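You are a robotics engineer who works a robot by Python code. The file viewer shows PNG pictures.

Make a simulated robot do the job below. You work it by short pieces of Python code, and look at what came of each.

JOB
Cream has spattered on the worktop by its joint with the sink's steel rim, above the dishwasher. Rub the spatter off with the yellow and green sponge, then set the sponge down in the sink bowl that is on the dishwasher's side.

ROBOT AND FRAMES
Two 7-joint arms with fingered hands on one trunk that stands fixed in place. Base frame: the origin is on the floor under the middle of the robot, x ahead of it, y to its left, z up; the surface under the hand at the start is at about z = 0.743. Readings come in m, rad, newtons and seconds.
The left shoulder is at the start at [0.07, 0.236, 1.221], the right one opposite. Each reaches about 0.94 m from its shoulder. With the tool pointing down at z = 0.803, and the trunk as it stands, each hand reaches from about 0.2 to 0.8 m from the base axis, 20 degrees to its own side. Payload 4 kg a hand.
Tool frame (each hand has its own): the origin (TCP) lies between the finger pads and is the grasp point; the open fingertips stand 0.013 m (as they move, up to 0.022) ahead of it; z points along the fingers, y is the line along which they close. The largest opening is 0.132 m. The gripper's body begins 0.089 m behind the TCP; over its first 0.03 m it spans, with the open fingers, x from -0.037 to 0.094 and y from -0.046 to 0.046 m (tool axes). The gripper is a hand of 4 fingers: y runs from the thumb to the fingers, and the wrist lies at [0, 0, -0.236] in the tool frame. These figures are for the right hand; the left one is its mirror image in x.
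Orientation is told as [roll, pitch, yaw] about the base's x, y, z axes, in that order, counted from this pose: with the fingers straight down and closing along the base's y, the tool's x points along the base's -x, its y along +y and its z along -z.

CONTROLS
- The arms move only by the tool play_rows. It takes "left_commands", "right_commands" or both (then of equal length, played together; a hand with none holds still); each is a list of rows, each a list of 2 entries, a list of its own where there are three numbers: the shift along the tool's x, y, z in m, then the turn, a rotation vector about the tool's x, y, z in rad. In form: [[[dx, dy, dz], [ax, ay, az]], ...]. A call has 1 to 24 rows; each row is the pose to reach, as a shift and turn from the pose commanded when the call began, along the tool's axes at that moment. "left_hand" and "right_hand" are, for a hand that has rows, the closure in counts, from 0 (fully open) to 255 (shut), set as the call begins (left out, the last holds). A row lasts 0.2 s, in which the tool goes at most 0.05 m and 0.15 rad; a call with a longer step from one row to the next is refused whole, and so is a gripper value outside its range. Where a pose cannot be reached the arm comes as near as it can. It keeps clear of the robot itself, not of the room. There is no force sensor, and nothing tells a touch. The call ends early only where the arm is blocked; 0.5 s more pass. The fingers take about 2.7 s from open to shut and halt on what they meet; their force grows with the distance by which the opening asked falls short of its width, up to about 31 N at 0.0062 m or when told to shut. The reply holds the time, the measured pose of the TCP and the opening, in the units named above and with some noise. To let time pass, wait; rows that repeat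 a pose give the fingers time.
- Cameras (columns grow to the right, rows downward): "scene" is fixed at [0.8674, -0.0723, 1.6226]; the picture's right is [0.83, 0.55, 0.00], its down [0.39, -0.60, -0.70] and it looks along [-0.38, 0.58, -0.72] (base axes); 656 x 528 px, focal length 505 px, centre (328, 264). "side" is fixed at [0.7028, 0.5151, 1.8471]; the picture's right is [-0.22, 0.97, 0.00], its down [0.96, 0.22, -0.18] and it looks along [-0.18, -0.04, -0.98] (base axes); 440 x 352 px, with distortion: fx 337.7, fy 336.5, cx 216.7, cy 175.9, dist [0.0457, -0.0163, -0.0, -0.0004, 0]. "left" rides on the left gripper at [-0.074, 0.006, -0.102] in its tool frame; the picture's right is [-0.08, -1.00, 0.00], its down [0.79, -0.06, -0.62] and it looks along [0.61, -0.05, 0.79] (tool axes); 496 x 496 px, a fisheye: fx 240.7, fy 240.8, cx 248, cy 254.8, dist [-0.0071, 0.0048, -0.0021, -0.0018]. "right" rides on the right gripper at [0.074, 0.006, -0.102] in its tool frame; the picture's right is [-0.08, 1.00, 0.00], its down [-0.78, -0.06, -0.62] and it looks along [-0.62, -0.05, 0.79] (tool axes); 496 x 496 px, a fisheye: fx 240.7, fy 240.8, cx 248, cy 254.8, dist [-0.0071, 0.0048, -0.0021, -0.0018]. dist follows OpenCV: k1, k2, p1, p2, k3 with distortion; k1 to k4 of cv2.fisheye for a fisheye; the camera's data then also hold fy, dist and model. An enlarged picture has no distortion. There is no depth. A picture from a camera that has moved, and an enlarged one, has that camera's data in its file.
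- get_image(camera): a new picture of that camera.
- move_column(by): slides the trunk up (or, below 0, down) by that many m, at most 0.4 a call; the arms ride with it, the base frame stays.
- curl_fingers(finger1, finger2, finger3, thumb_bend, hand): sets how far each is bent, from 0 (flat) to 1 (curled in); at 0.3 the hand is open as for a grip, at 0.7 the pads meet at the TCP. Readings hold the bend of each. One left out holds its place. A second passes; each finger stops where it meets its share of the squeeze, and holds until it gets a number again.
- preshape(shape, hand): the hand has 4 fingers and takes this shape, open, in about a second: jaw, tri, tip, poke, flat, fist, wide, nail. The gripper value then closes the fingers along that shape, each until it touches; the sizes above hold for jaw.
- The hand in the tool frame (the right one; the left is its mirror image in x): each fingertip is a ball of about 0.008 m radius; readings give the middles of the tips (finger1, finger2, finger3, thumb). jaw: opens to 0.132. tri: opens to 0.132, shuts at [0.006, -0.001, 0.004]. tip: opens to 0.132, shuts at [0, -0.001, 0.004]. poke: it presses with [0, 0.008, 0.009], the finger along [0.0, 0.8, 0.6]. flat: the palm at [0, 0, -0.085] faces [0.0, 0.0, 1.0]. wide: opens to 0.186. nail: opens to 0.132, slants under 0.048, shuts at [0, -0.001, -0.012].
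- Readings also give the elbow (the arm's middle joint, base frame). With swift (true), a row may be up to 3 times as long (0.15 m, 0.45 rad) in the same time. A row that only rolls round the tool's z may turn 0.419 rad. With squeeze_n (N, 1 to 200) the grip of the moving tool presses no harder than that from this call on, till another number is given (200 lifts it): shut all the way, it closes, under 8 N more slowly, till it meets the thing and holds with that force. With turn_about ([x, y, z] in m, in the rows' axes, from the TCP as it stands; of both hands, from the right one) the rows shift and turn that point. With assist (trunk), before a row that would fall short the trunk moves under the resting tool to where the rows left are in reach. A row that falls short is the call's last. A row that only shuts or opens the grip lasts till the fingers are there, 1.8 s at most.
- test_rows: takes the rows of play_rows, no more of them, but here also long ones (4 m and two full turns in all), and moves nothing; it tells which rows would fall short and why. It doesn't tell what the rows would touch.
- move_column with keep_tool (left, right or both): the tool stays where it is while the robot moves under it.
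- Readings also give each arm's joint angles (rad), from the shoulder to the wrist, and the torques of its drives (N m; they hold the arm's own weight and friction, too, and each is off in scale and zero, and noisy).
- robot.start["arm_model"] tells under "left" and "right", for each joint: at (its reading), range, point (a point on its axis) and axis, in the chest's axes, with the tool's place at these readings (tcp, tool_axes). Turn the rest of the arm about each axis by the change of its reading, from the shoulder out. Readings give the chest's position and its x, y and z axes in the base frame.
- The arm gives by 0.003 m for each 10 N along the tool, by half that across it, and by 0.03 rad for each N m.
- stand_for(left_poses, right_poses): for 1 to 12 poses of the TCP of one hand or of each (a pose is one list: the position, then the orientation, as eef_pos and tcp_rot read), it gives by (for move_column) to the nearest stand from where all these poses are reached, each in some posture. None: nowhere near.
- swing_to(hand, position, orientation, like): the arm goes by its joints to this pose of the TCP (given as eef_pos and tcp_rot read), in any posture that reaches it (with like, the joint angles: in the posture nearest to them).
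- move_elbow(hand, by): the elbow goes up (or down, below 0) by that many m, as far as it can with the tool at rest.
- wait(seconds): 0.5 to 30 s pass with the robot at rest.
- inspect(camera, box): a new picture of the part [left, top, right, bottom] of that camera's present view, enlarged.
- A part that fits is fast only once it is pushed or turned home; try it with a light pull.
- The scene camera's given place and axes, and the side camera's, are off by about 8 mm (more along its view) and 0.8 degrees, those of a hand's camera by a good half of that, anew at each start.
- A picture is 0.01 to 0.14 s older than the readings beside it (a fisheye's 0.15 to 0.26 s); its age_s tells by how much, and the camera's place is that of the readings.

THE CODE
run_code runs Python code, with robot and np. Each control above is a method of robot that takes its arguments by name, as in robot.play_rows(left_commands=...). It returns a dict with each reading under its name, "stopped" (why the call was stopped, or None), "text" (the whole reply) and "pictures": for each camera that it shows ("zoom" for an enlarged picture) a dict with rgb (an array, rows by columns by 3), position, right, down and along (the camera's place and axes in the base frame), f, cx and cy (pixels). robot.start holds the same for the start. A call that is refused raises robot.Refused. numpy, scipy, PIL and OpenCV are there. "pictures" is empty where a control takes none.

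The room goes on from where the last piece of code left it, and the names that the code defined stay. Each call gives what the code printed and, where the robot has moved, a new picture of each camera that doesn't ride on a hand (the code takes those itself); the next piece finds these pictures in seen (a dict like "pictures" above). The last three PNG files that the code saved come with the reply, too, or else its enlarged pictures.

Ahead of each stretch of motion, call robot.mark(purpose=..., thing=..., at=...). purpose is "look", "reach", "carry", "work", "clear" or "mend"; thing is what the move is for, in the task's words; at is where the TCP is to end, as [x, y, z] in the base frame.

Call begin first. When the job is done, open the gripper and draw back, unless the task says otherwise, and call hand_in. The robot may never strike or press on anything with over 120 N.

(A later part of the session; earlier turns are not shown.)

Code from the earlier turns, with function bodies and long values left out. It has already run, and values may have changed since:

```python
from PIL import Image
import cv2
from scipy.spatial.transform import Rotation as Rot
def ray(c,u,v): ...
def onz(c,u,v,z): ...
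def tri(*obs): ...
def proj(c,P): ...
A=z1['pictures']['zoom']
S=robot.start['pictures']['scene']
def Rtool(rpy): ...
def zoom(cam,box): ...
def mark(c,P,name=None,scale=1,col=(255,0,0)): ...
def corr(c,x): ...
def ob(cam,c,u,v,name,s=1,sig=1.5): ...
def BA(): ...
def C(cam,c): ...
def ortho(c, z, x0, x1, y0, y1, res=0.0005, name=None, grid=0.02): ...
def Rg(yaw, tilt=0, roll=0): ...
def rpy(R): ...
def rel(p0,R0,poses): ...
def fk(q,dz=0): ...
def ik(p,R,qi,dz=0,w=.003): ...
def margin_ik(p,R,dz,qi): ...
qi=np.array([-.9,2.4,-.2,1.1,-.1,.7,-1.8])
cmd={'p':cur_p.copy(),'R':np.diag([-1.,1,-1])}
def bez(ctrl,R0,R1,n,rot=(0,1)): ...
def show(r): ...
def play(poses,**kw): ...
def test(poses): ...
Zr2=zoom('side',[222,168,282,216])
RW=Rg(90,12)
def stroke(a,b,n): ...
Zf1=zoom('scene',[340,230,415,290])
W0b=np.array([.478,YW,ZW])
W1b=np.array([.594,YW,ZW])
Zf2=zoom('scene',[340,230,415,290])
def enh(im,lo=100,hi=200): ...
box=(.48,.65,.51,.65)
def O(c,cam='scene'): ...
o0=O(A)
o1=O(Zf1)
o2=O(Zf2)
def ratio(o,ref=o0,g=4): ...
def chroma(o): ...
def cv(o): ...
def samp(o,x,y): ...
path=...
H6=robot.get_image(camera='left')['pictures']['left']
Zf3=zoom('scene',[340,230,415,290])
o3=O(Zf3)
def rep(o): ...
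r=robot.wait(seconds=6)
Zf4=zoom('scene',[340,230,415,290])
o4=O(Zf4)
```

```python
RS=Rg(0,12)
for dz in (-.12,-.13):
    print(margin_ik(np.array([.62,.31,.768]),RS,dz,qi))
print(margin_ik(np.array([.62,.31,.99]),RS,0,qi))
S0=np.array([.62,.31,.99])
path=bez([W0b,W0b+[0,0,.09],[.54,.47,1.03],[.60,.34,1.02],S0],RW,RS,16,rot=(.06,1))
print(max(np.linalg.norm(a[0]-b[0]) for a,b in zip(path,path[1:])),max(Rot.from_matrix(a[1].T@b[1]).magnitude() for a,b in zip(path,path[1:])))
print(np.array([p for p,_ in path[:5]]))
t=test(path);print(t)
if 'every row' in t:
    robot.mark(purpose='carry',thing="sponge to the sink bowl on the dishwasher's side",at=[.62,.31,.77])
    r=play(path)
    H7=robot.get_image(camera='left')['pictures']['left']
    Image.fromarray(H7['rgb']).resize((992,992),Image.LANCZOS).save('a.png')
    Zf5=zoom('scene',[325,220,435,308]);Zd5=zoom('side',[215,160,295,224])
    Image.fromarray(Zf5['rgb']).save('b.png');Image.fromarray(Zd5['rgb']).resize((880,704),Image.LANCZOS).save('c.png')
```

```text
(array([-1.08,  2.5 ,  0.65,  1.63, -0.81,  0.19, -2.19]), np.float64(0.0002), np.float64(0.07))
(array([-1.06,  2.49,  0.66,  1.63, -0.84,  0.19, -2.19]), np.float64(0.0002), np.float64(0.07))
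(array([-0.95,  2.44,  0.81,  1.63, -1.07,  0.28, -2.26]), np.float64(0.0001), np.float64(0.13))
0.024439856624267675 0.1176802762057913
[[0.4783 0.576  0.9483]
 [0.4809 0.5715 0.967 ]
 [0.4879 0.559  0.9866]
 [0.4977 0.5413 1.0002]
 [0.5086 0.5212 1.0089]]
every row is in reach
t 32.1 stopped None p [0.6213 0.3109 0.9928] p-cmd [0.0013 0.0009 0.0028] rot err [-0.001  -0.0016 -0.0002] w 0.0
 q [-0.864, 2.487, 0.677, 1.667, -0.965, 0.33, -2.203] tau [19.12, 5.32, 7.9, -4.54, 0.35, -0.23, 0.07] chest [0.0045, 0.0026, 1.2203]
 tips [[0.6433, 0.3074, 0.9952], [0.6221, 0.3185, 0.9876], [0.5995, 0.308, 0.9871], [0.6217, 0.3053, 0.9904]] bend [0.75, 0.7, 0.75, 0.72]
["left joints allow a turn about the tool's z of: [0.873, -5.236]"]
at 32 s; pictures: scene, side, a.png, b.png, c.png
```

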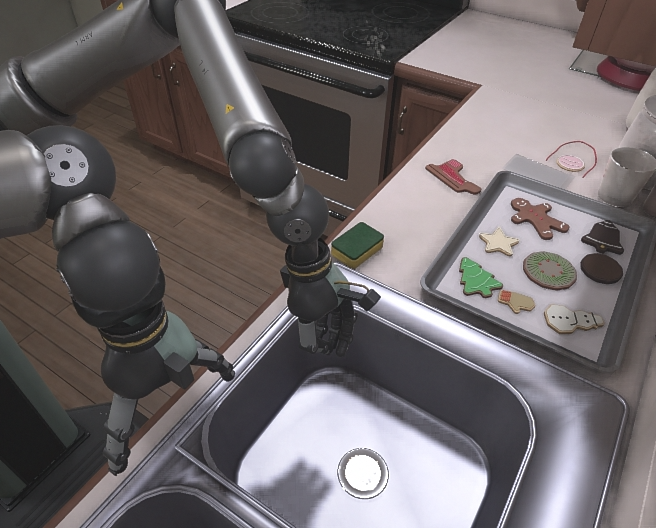

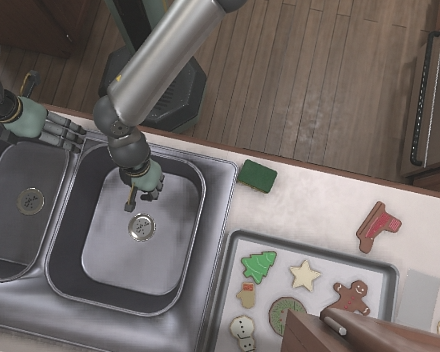

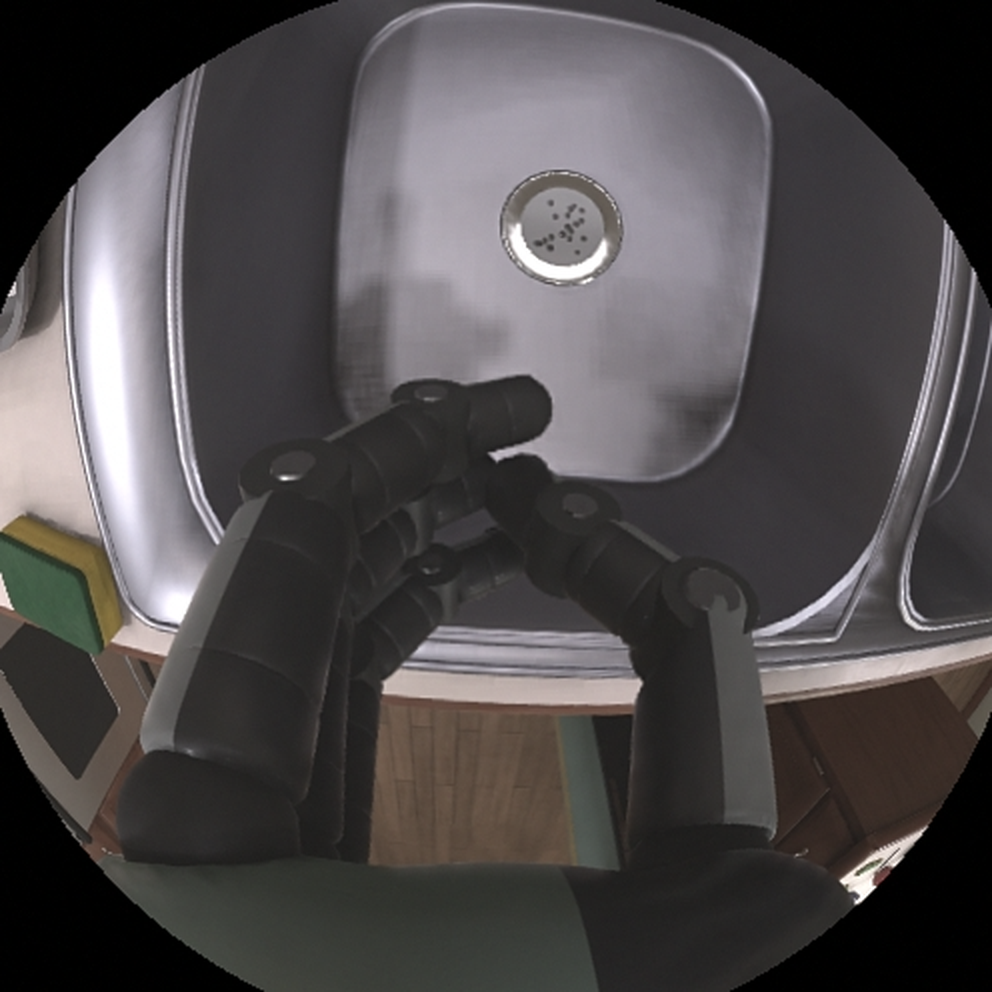

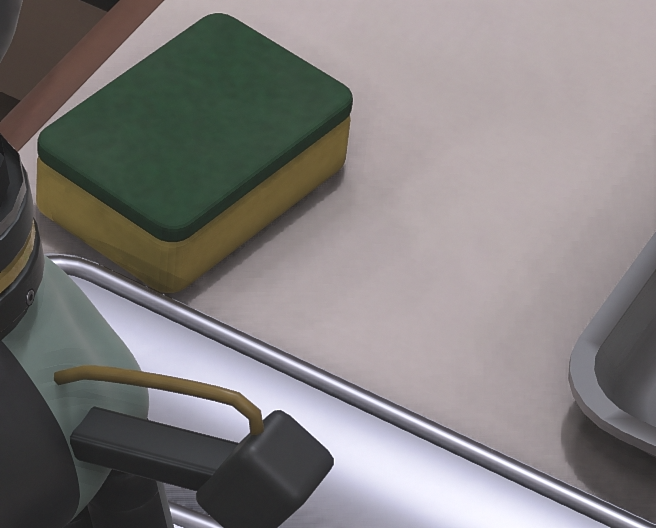

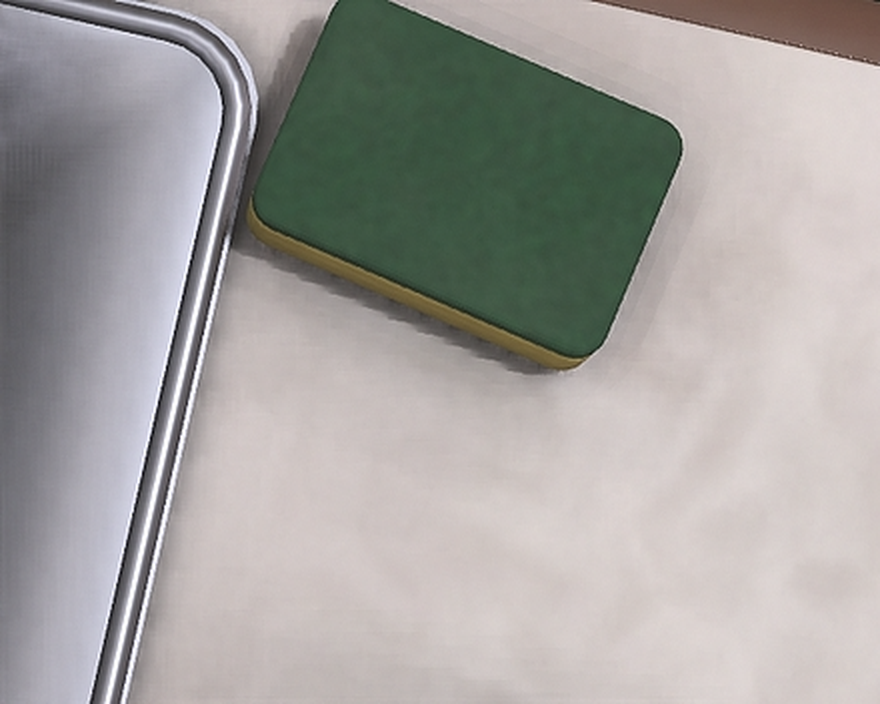

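```python
Zd6=zoom('side',[228,150,294,203])
ortho(C('scene',Zf5),.948,.43,.57,.50,.66,res=.00025,name='a.png',grid=.01);ortho(C('side',Zd6),.948,.43,.57,.50,.66,res=.00025,name='b.png',grid=.01)
def green_rect(c,z=.948):
    o=ortho(c,z,.43,.57,.50,.66,res=.00025).astype(int)
    m=((o[...,1]-o[...,0])>12).astype(np.uint8)
    m=cv2.morphologyEx(m,cv2.MORPH_OPEN,np.ones((5,5)))
    cs,_=cv2.findContours(m,cv2.RETR_EXTERNAL,cv2.CHAIN_APPROX_NONE);cn=max(cs,key=cv2.contourArea)
    (u,v),(w,h),a=cv2.minAreaRect(cn);return .57-v*.00025,.66-u*.00025,w*.00025,h*.00025,a
print(green_rect(C('scene',Zf5)),green_rect(C('side',Zd6)))
for t_ in (6,8,10):
    print(t_,margin_ik(np.array([.497,.578,.937]),Rg(80,t_),0,qi))
    for yw in (0,-15): print('  ',yw,margin_ik(np.array([.61,.31,.762]),Rg(yw,t_),-.125,qi))
```

```text
(0.5123210144042968, 0.5807072982788086, 0.09511407470703125, 0.06441954040527344, 10.860814094543457) (0.5122966499328613, 0.5816155548095704, 0.09399934387207032, 0.06444125366210937, 10.673980712890625)
6 (array([-0.68,  2.22,  0.16,  1.53, -0.98,  0.41, -1.35]), np.float64(0.0), np.float64(0.35))
   0 (array([-1.1 ,  2.54,  0.66,  1.56, -0.88,  0.31, -2.22]), np.float64(0.0002), np.float64(0.03))
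   -15 (array([-1.1 ,  2.53,  0.65,  1.55, -0.86,  0.33, -2.49]), np.float64(0.0002), np.float64(0.04))
8 (array([-0.68,  2.22,  0.17,  1.56, -0.99,  0.36, -1.33]), np.float64(0.0), np.float64(0.35))
   0 (array([-1.09,  2.52,  0.66,  1.6 , -0.86,  0.26, -2.2 ]), np.float64(0.0002), np.float64(0.05))
   -15 (array([-1.08,  2.5 ,  0.64,  1.59, -0.82,  0.29, -2.47]), np.float64(0.0002), np.float64(0.06))
10 (array([-0.67,  2.22,  0.18,  1.58, -1.01,  0.31, -1.31]), np.float64(0.0), np.float64(0.35))
   0 (array([-1.08,  2.5 ,  0.65,  1.63, -0.84,  0.21, -2.19]), np.float64(0.0002), np.float64(0.07))
   -15 (array([-1.07,  2.48,  0.63,  1.63, -0.79,  0.25, -2.46]), np.float64(0.0002), np.float64(0.08))
at 32 s; pictures: a.png, b.png
```

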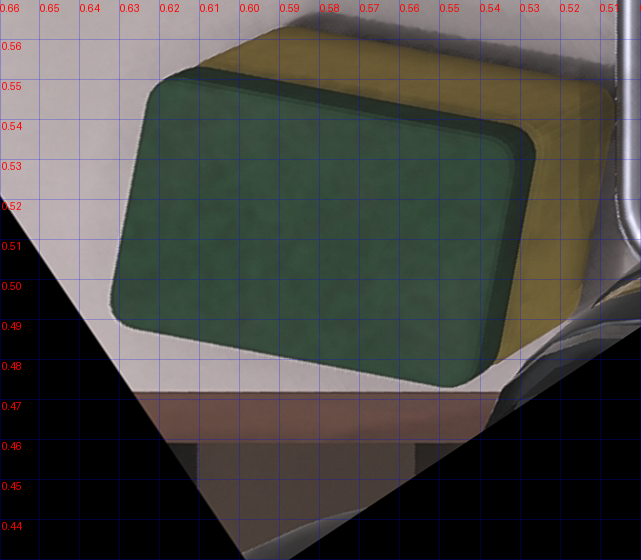

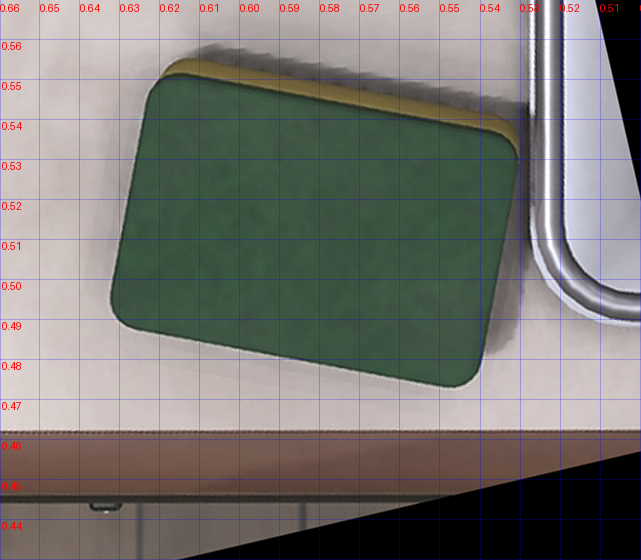

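```python
RG2=Rg(79.3,8)
G2=np.array([.5125,.583,.9335])-.005*RG2[:,2]-np.array([.0005,0,.0015])
print(G2)
path=bez([S0,[.57,.43,1.02],[.515,.575,1.04],[G2[0],G2[1]-.004,1.03],G2],RS,RG2,17,rot=(0,.74))
print(max(np.linalg.norm(a[0]-b[0]) for a,b in zip(path,path[1:])),max(Rot.from_matrix(a[1].T@b[1]).magnitude() for a,b in zip(path,path[1:])))
print(np.array([p for p,_ in path[-8:]]))
t=test(path);print(t)
if 'every row' in t:
    robot.mark(purpose='mend',thing='sponge that slipped out of the grip',at=G2.tolist())
    r=play(path,left_hand=50)
    if r['stopped'] is None and abs(r['left_eef_pos'][2]-G2[2])<.004:
        r=play([(G2,RG2)],left_hand=162,squeeze_n=10)
    H8=robot.get_image(camera='left')['pictures']['left']
    Image.fromarray(H8['rgb']).resize((992,992),Image.LANCZOS).save('a.png')
    Zs=zoom('scene',[310,205,410,285]);Image.fromarray(Zs['rgb']).save('b.png')
```

```text
[0.5119 0.5823 0.937 ]
0.02348777108800149 0.12317883702629807
[[0.5405 0.5078 1.0232]
 [0.5319 0.5297 1.0224]
 [0.5235 0.551  1.0178]
 [0.5164 0.5689 1.0048]
 [0.513  0.5779 0.9836]
 [0.512  0.581  0.9604]
 [0.5119 0.582  0.9448]
 [0.5119 0.5823 0.937 ]]
every row is in reach
t 36.0 stopped None p [0.5119 0.5835 0.9383] p-cmd [0.     0.0012 0.0013] rot err [-0.0026  0.0005  0.001 ] w 0.1058
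 q [-0.73, 2.176, 0.286, 1.494, -1.084, 0.339, -1.407] tau [15.92, 11.53, 7.4, -3.83, -0.18, -0.24, 0.02] chest [0.0054, 0.0032, 1.2191]
 tips [[0.4557, 0.6171, 0.937], [0.4513, 0.5964, 0.9329], [0.4488, 0.5729, 0.9288], [0.5728, 0.5726, 0.9345]] bend [0.38, 0.38, 0.38, 0.38]
["left joints allow a turn about the tool's z of: [1.92, -4.538]"]
t 37.7 stopped None p [0.5118 0.5836 0.9386] p-cmd [-0.0001  0.0013  0.0016] rot err [-0.0029 -0.0015  0.0007] w 0.0534
 q [-0.73, 2.175, 0.286, 1.494, -1.084, 0.339, -1.408] tau [15.49, 11.69, 7.53, -3.96, -0.05, -0.13, 0.08] chest [0.0052, 0.0032, 1.2191]
 tips [[0.4865, 0.6126, 0.9371], [0.4802, 0.5905, 0.9333], [0.4757, 0.568, 0.9302], [0.5518, 0.5768, 0.9343]] bend [0.56, 0.56, 0.55, 0.52]
["left joints allow a turn about the tool's z of: [1.92, -4.538]"]
at 38 s; pictures: scene, side, a.png, b.png
```

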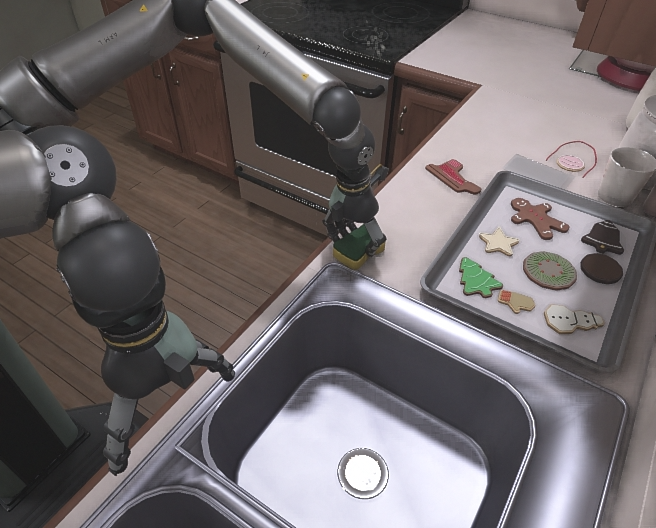

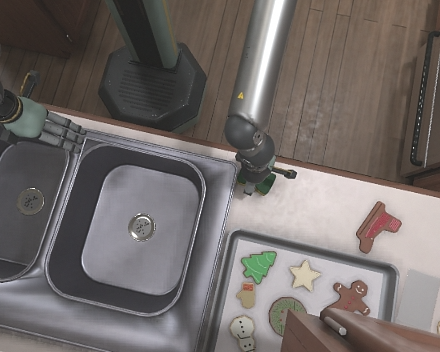

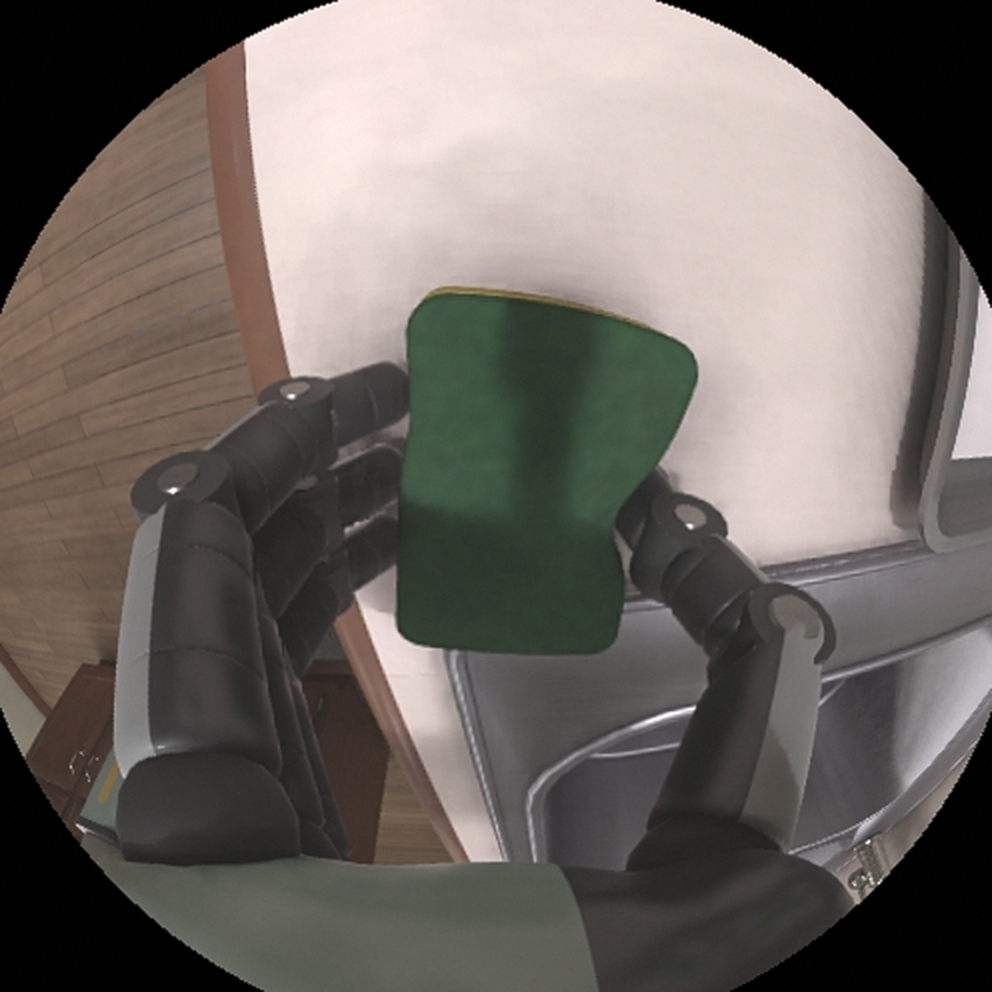

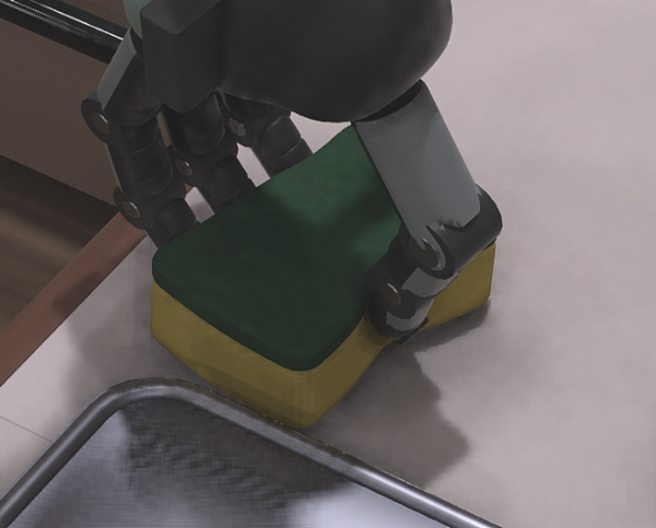

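```python
RS=Rg(0,8);S0=np.array([.615,.315,.985])
path=bez([G2,G2+[0,0,.10],[.55,.48,1.02],[.60,.34,1.01],S0],RG2,RS,15,rot=(.12,1))
print(max(np.linalg.norm(a[0]-b[0]) for a,b in zip(path,path[1:])),max(Rot.from_matrix(a[1].T@b[1]).magnitude() for a,b in zip(path,path[1:])))
t=test(path);print(t)
if 'every row' in t:
    robot.mark(purpose='carry',thing="sponge to the sink bowl on the dishwasher's side",at=[.615,.315,.764])
    r=play(path)
    H9=robot.get_image(camera='left')['pictures']['left']
    Image.fromarray(H9['rgb']).resize((992,992),Image.LANCZOS).save('a.png')
    Zf6=zoom('scene',[325,220,435,308]);Zd7=zoom('side',[215,155,295,219])
    Image.fromarray(Zf6['rgb']).save('b.png');Image.fromarray(Zd7['rgb']).resize((880,704),Image.LANCZOS).save('c.png')
```

```text
0.025295875733052725 0.11914997390078401
every row is in reach
t 41.6 stopped None p [0.6155 0.3155 0.9859] p-cmd [0.0005 0.0005 0.0009] rot err [0.     0.0026 0.    ] w 0.0473
 q [-0.883, 2.515, 0.667, 1.611, -0.995, 0.414, -2.236] tau [19.81, 4.04, 7.61, -4.39, 0.27, -0.2, 0.06] chest [0.0043, 0.0012, 1.2209]
 tips [[0.6396, 0.3415, 0.9847], [0.6168, 0.3435, 0.9805], [0.5931, 0.3435, 0.9787], [0.6157, 0.2776, 0.9833]] bend [0.59, 0.58, 0.58, 0.53]
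["left joints allow a turn about the tool's z of: [0.698, -5.411]"]
at 42 s; pictures: scene, side, a.png, b.png, c.png
```

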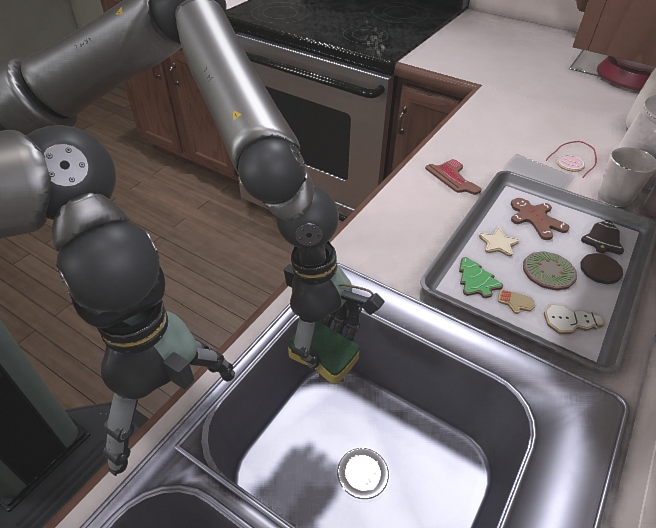

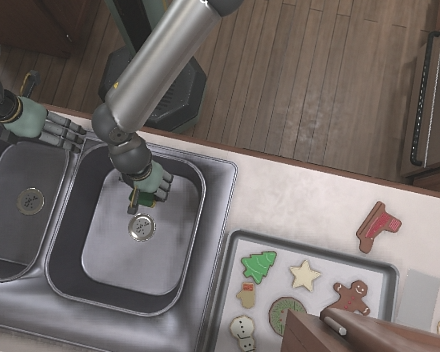

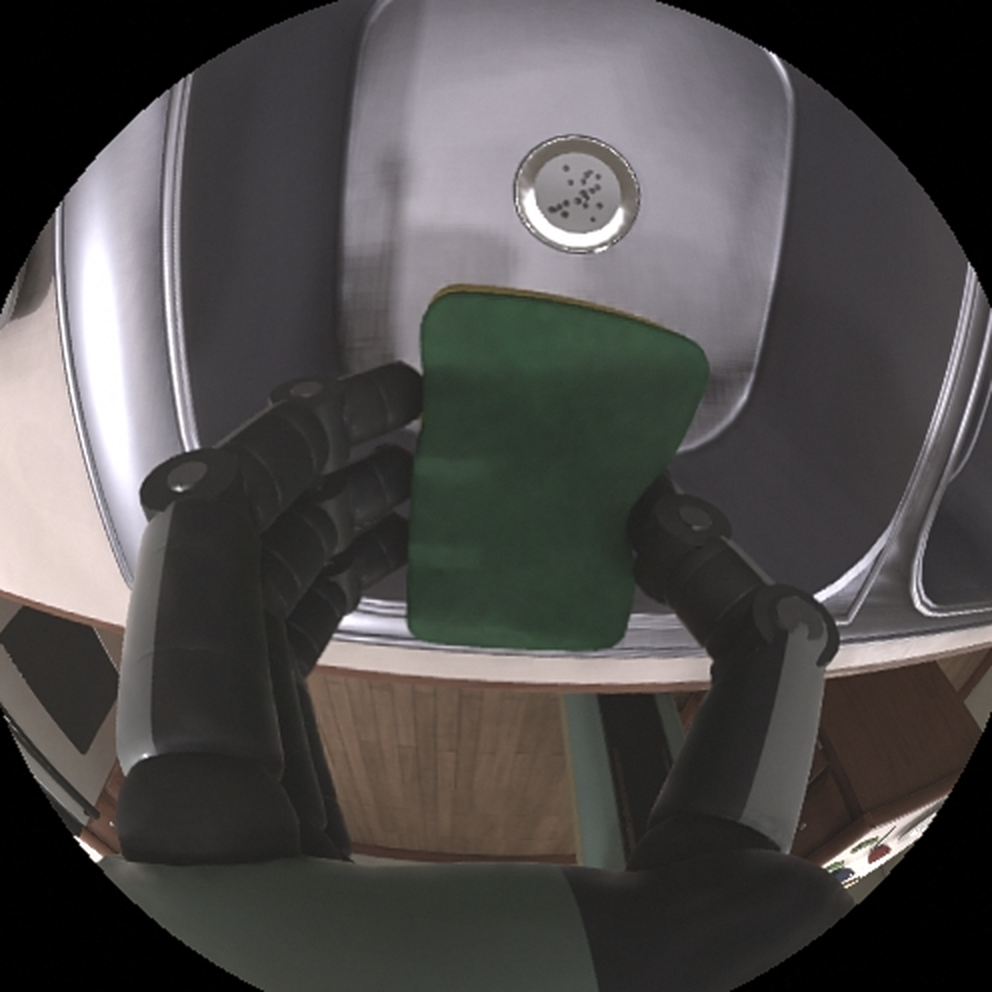

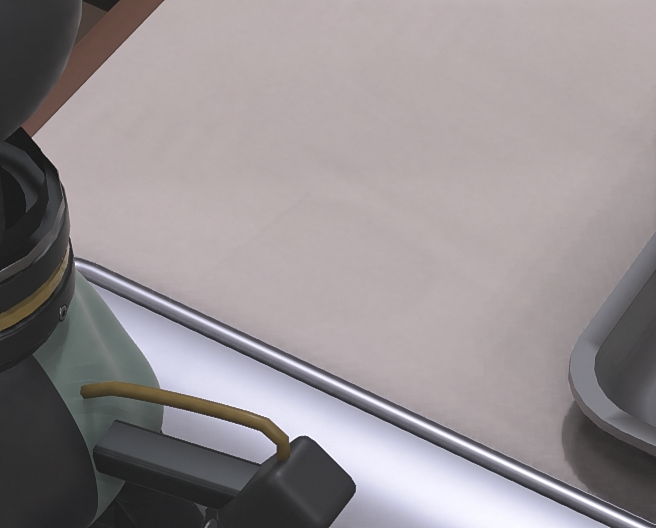

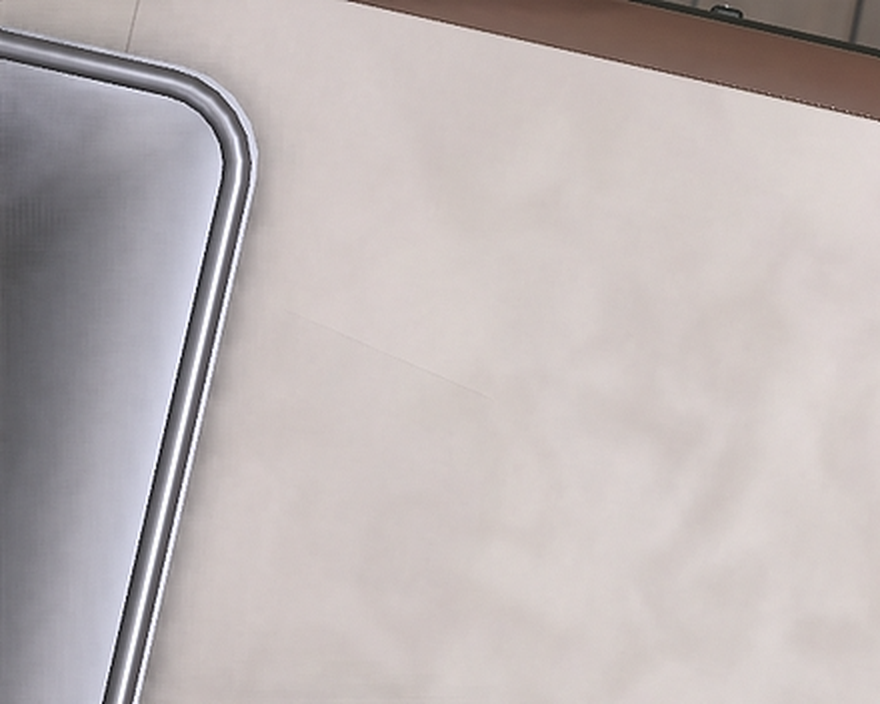

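```python
Zf7=zoom('scene',[335,225,420,293]);o7=O(Zf7)
Zd8=zoom('side',[222,168,282,216]);od=O(Zd8,'side');od0=O(Zr2,'side')
Image.fromarray(np.vstack([np.hstack([enh(o,160,200) for o in(o0,o7)]+[enh(od,180,230)]),np.hstack([cv(o) for o in(o0,o7,od)])])).save('c.png')
for xy in((.525,.57),(.535,.57),(.55,.57),(.565,.59),(.58,.58),(.595,.58),(.615,.58),(.58,.62),(.505,.56)): print(xy,samp(o7,*xy),samp(o0,*xy))
```

```text
(0.525, 0.57) [188.4 176.9 179.3] [170.3 166.2 163.1]
(0.535, 0.57) [188.5 177.  179.6] [173.2 169.4 166.3]
(0.55, 0.57) [184.4 173.1 175.1] [174.2 170.5 167.6]
(0.565, 0.59) [183.9 172.8 174.8] [171.6 168.3 164.7]
(0.58, 0.58) [183.1 172.2 174.2] [172.3 168.7 165.4]
(0.595, 0.58) [182.  170.7 173.2] [168.6 165.3 162.1]
(0.615, 0.58) [183.2 172.  174.3] [182.4 170.7 173.3]
(0.58, 0.62) [184.4 173.7 174.3] [182.7 171.7 172.7]
(0.505, 0.56) [187.1 175.4 177.7] [186.8 175.6 177.5]
at 42 s; pictures: c.png
```

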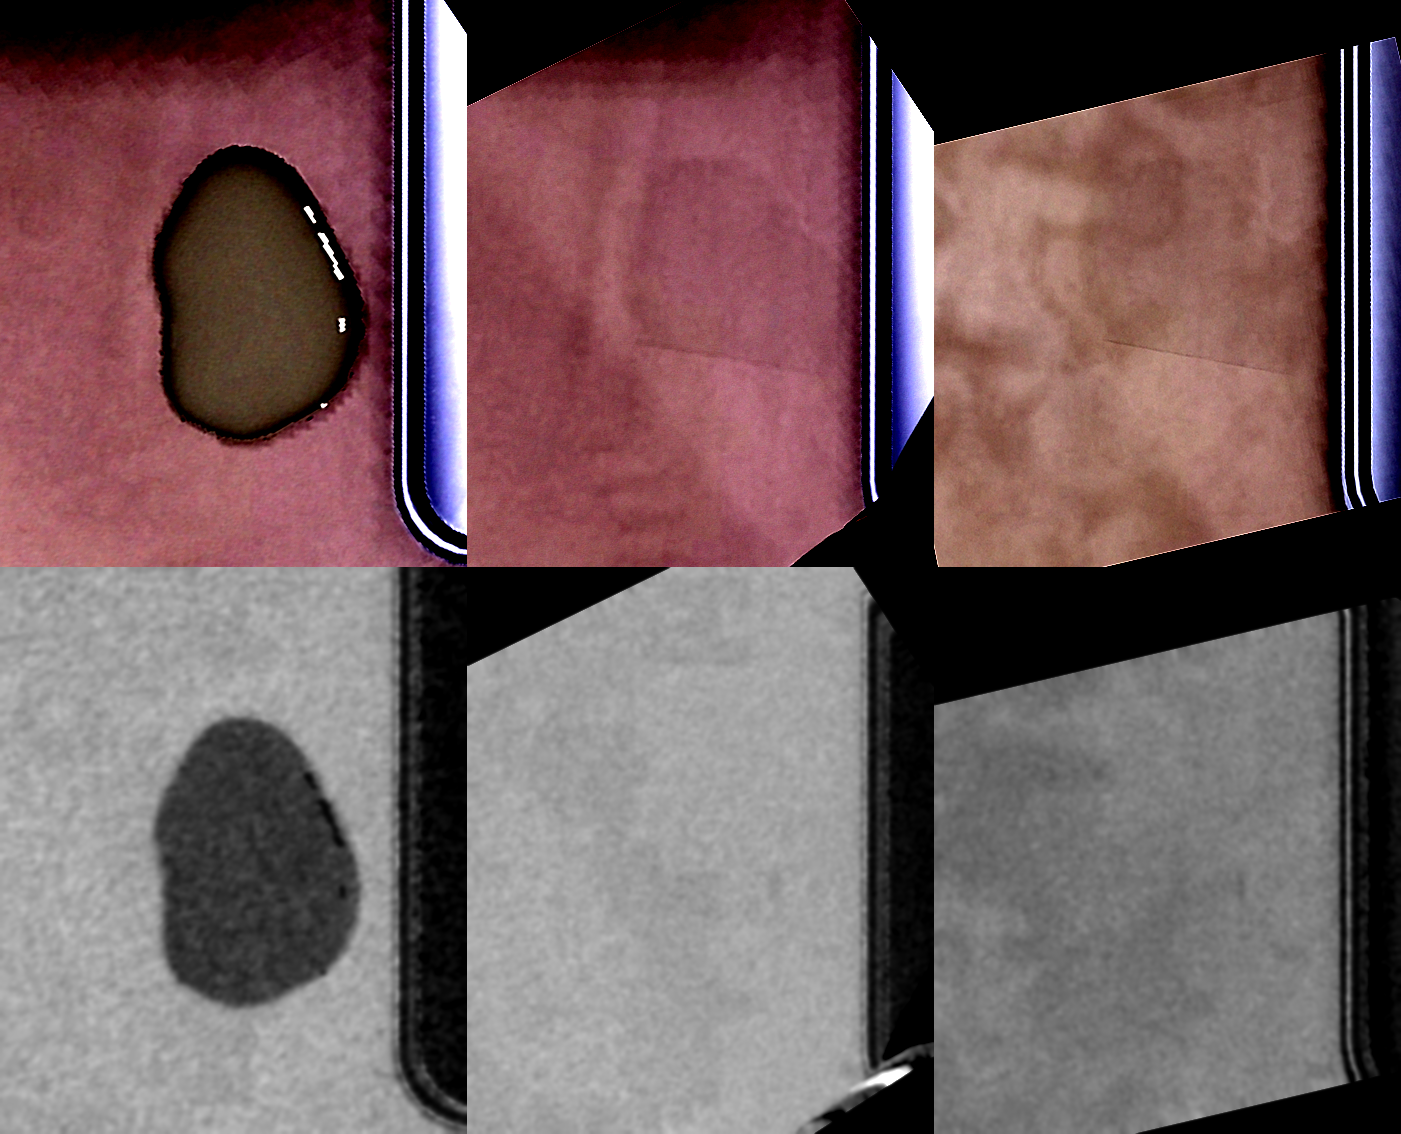

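```python
S1=np.array([.615,.315,.7635])
robot.mark(purpose='carry',thing="sponge to the floor of the sink bowl on the dishwasher's side",at=S1.tolist())
r=robot.move_column(by=-.125);cmd['p']=cmd['p']+[0,0,-.125];show(r);print(r['right_eef_pos'])
path=bez([cmd['p'],S1+[0,0,.004]],RS,RS,6)+[(S1,RS)]
t=test(path);print(t)
if 'every row' in t and abs(r['left_eef_pos'][2]-cmd['p'][2])<.004:
    r=play(path)
H10=robot.get_image(camera='left')['pictures']['left']
Image.fromarray(H10['rgb']).resize((992,992),Image.LANCZOS).save('a.png')
Zs=zoom('scene',[240,360,400,490]);Image.fromarray(Zs['rgb']).save('b.png')
```

```text
t 43.7 stopped None p [0.6162 0.3152 0.8632] p-cmd [0.0012 0.0002 0.0032] rot err [-0.003   0.0026  0.0036] w 0.0479
 q [-0.897, 2.508, 0.682, 1.606, -1.005, 0.403, -2.241] tau [19.54, 4.79, 7.66, -4.72, 0.28, -0.17, 0.08] chest [0.0042, 0.0003, 1.0992]
 tips [[0.639, 0.3431, 0.8606], [0.6174, 0.3432, 0.8578], [0.5943, 0.3446, 0.8538], [0.6169, 0.2761, 0.8591]] bend [0.59, 0.58, 0.57, 0.52]
[0.5541, 0.0751, 0.9643]
every row is in reach
t 45.6 stopped None p [0.6153 0.3162 0.7658] p-cmd [0.0003 0.0012 0.0023] rot err [-0.003   0.0026  0.0036] w 0.0482
 q [-1.07, 2.513, 0.653, 1.59, -0.866, 0.278, -2.211] tau [20.12, 3.86, 7.09, -3.81, 0.19, -0.1, 0.01] chest [0.0041, 0.0023, 1.0939]
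 tips [[0.6381, 0.3441, 0.7632], [0.6165, 0.3442, 0.7604], [0.5934, 0.3456, 0.7564], [0.616, 0.2771, 0.7617]] bend [0.59, 0.58, 0.57, 0.53]
["left joints allow a turn about the tool's z of: [0.698, -5.236]"]
at 46 s; pictures: scene, side, a.png, b.png
```

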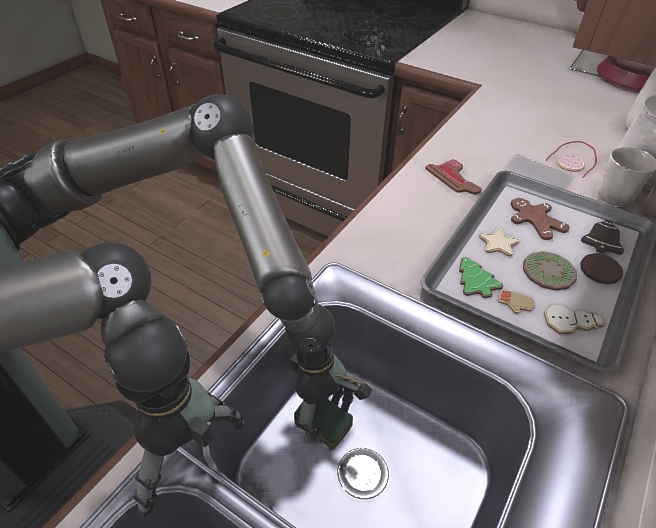

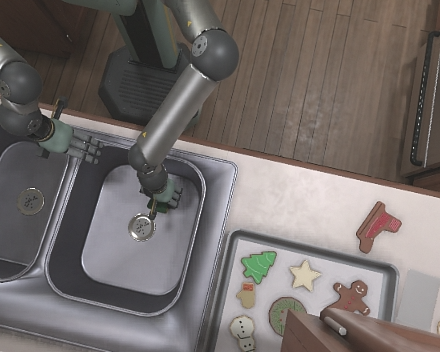

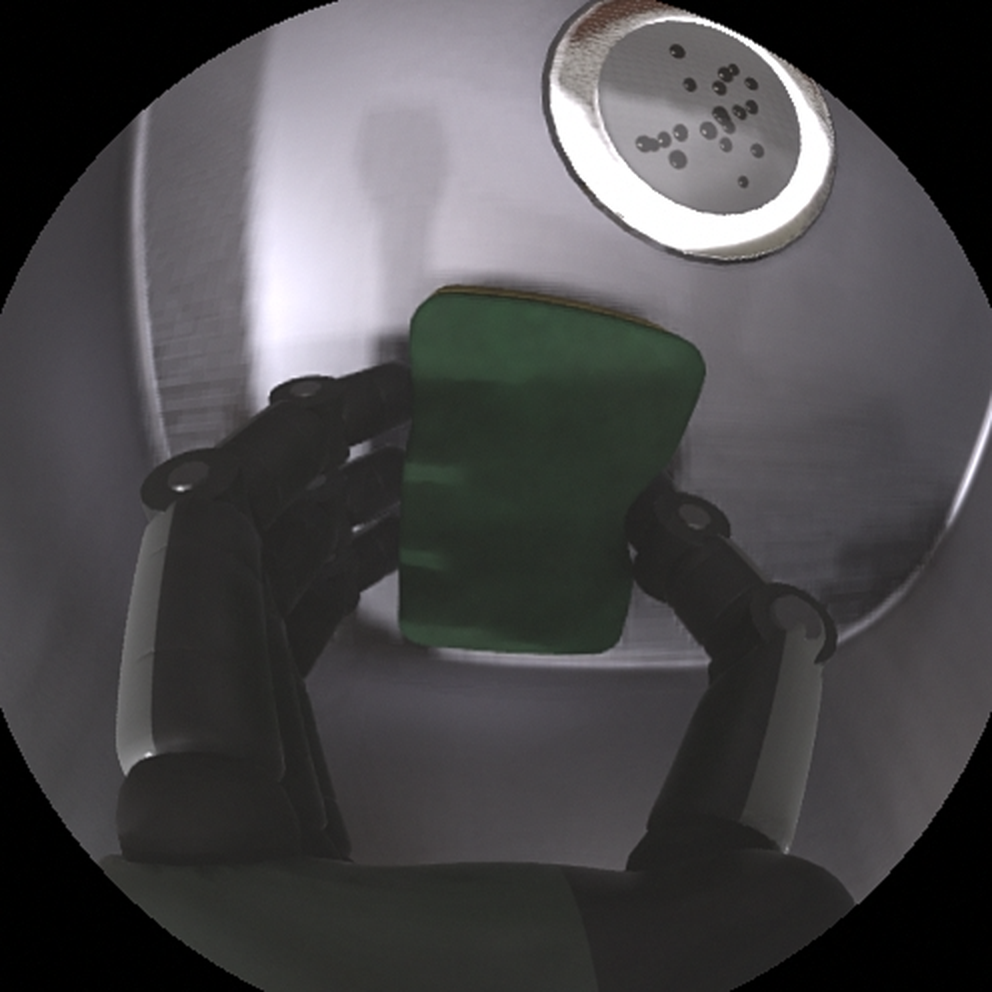

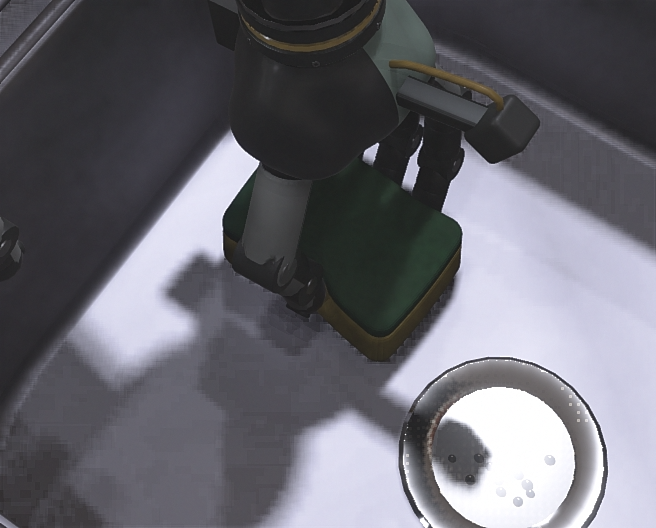

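```python
robot.mark(purpose='clear',thing='sponge in the sink bowl',at=[.615,.315,1.03])
r=play([(S1,RS)],left_hand=65)
if r['left_gripper_width']>.085:
    path=bez([S1,S1+[0,0,.14]],RS,RS,6)
    t=test(path);print(t)
    if 'every row' in t:
        r=play(path,left_hand=0)
        r=robot.move_column(by=.125);cmd['p']=cmd['p']+[0,0,.125];show(r);print(r['right_eef_pos'])
H11=robot.get_image(camera='left')['pictures']['left']
Image.fromarray(H11['rgb']).resize((992,992),Image.LANCZOS).save('a.png')
Zs=zoom('scene',[250,350,420,490]);Image.fromarray(Zs['rgb']).save('b.png')
Zd9=zoom('side',[215,155,295,219]);Image.fromarray(Zd9['rgb']).resize((880,704),Image.LANCZOS).save('c.png')
```

```text
t 46.8 stopped None p [0.6153 0.3163 0.7653] p-cmd [0.0003 0.0013 0.0018] rot err [-0.001   0.0036  0.0039] w 0.0968
 q [-1.07, 2.513, 0.653, 1.59, -0.866, 0.276, -2.211] tau [20.91, 3.9, 7.48, -3.79, 0.19, -0.1, 0.11] chest [0.0043, 0.0023, 1.0939]
 tips [[0.6384, 0.3731, 0.7637], [0.6165, 0.3733, 0.7594], [0.5935, 0.3732, 0.757], [0.6158, 0.2583, 0.7625]] bend [0.4, 0.4, 0.4, 0.41]
["left joints allow a turn about the tool's z of: [0.698, -5.236]"]
every row is in reach
t 48.4 stopped None p [0.6146 0.3164 0.9048] p-cmd [-0.0004  0.0014  0.0013] rot err [-0.002   0.0016  0.0037] w 0.1319
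 q [-0.815, 2.522, 0.688, 1.588, -1.068, 0.48, -2.267] tau [18.86, 5.57, 7.57, -5.08, 0.19, -0.05, 0.09] chest [0.0051, 0.0024, 1.0954]
 tips [[0.638, 0.3902, 0.9021], [0.6157, 0.3907, 0.8997], [0.592, 0.3902, 0.8964], [0.615, 0.2403, 0.9021]] bend [0.3, 0.3, 0.3, 0.3]
["left joints allow a turn about the tool's z of: [0.698, -5.411]"]
t 50.5 stopped None p [0.6158 0.3166 1.0296] p-cmd [0.0008 0.0016 0.0011] rot err [-0.001   0.0046  0.0049] w 0.1319
 q [-0.817, 2.52, 0.689, 1.588, -1.07, 0.478, -2.269] tau [19.88, 4.88, 7.94, -4.41, 0.09, -0.05, 0.11] chest [0.0053, 0.0022, 1.2209]
 tips [[0.6391, 0.3904, 1.0269], [0.6168, 0.3909, 1.0246], [0.5931, 0.3904, 1.0214], [0.6162, 0.2405, 1.0269]] bend [0.3, 0.3, 0.3, 0.3]
[0.5565, 0.0739, 1.0866]
at 50 s; pictures: scene, side, a.png, b.png, c.png
```

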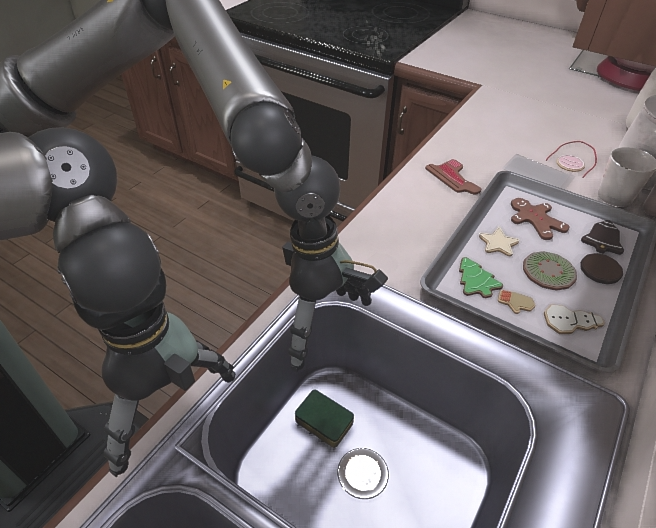

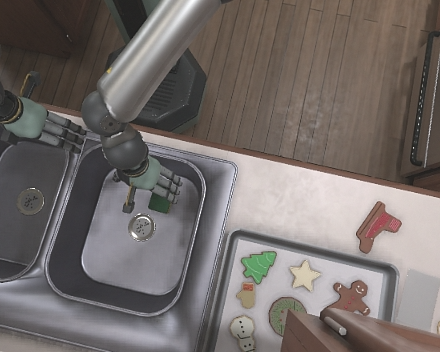

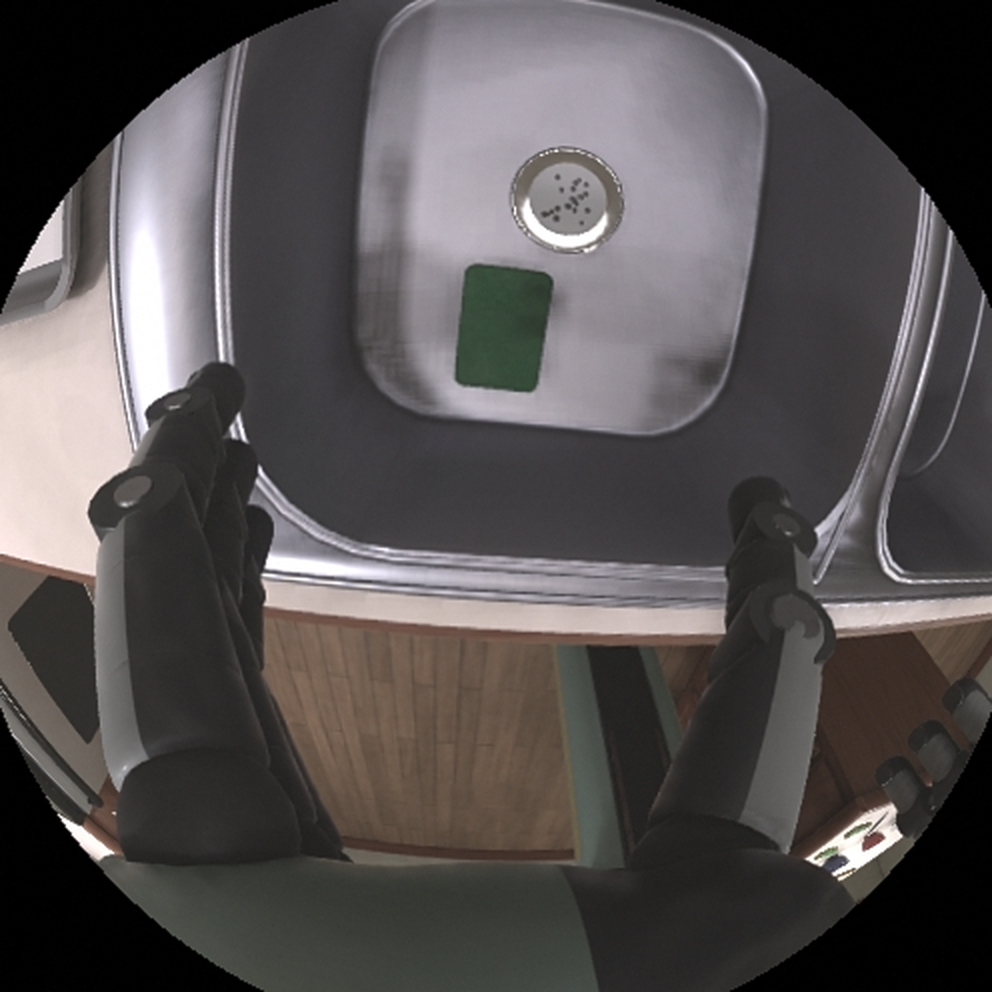

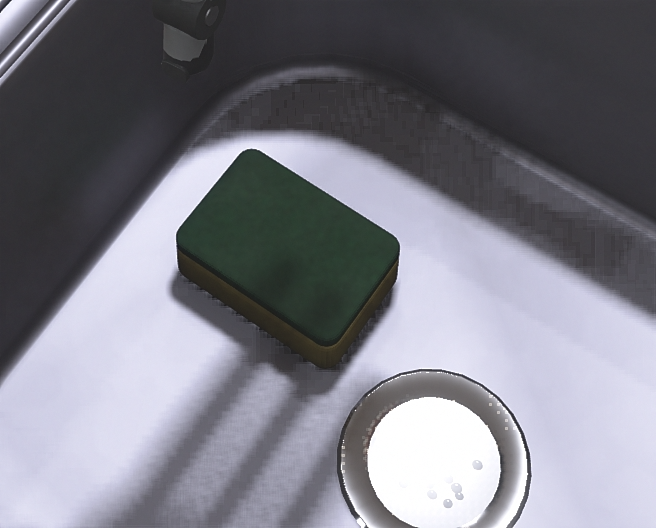

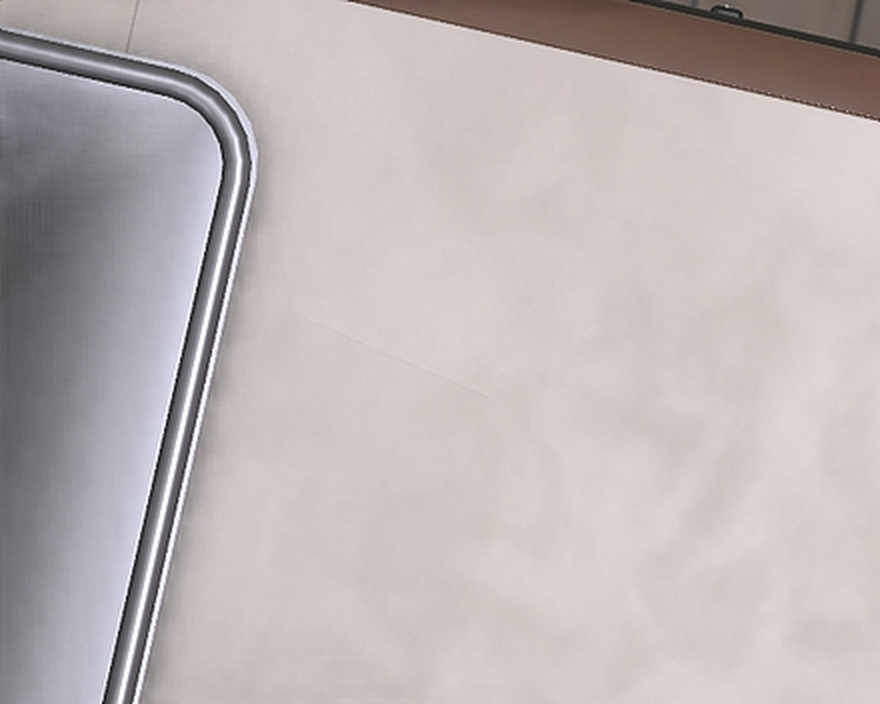

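```python
a=O(Zd7,'side');b=O(Zd9,'side')
for xy in((.53,.57),(.545,.57),(.565,.59),(.58,.58),(.595,.58),(.615,.58),(.58,.62)): print(xy,samp(a,*xy),samp(b,*xy))
Image.fromarray(np.hstack([enh(a,185,225),enh(b,185,225)])).save('a.png')
E=robot.get_image(camera='scene')['pictures']['scene']
d=np.abs(cv2.GaussianBlur(E['rgb'].astype(np.float32),(0,0),1)-cv2.GaussianBlur(S['rgb'].astype(np.float32),(0,0),1))
Image.fromarray(np.clip(d*4,0,255).astype(np.uint8)).save('b.png')
```

```text
(0.53, 0.57) [215.6 205.8 204.1] [215.2 206.  203.8]
(0.545, 0.57) [211.7 202.5 200.6] [211.9 202.5 200.6]
(0.565, 0.59) [209.9 200.4 198.4] [209.9 200.5 198.6]
(0.58, 0.58) [205.5 195.5 193.4] [205.4 195.7 193.5]
(0.595, 0.58) [204.8 194.8 192.6] [204.7 195.2 192.9]
(0.615, 0.58) [208.5 198.7 197.2] [208.7 199.1 197.6]
(0.58, 0.62) [211.8 202.7 199.9] [212.2 203.1 200.1]
at 50 s; pictures: a.png, b.png
```

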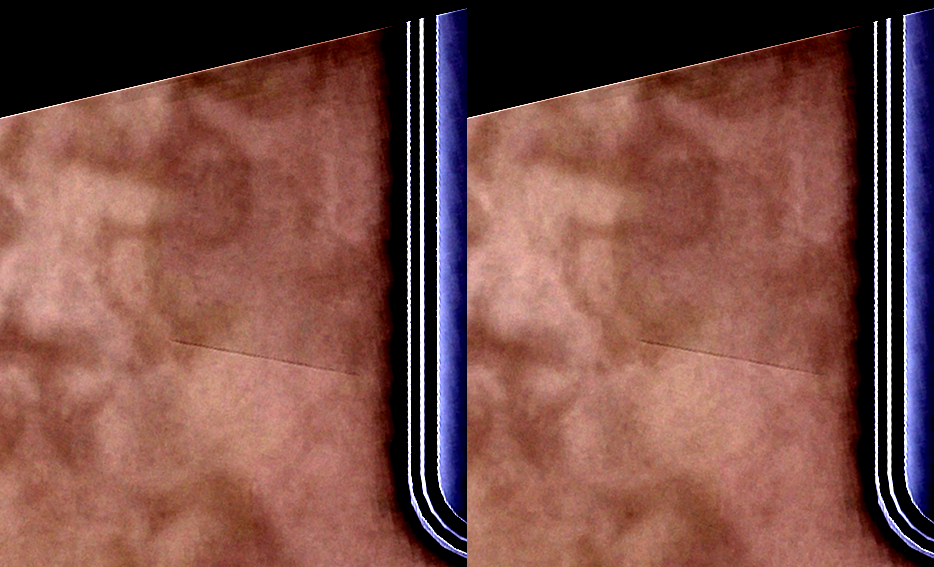

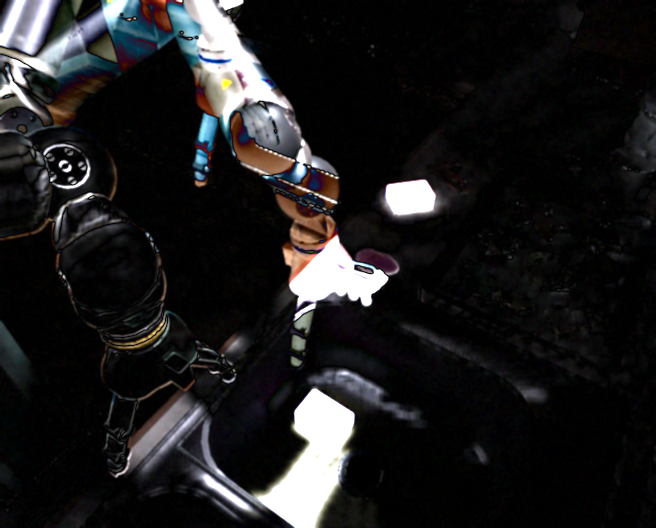

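Request:
hand_in()

```text
Handed in.
```

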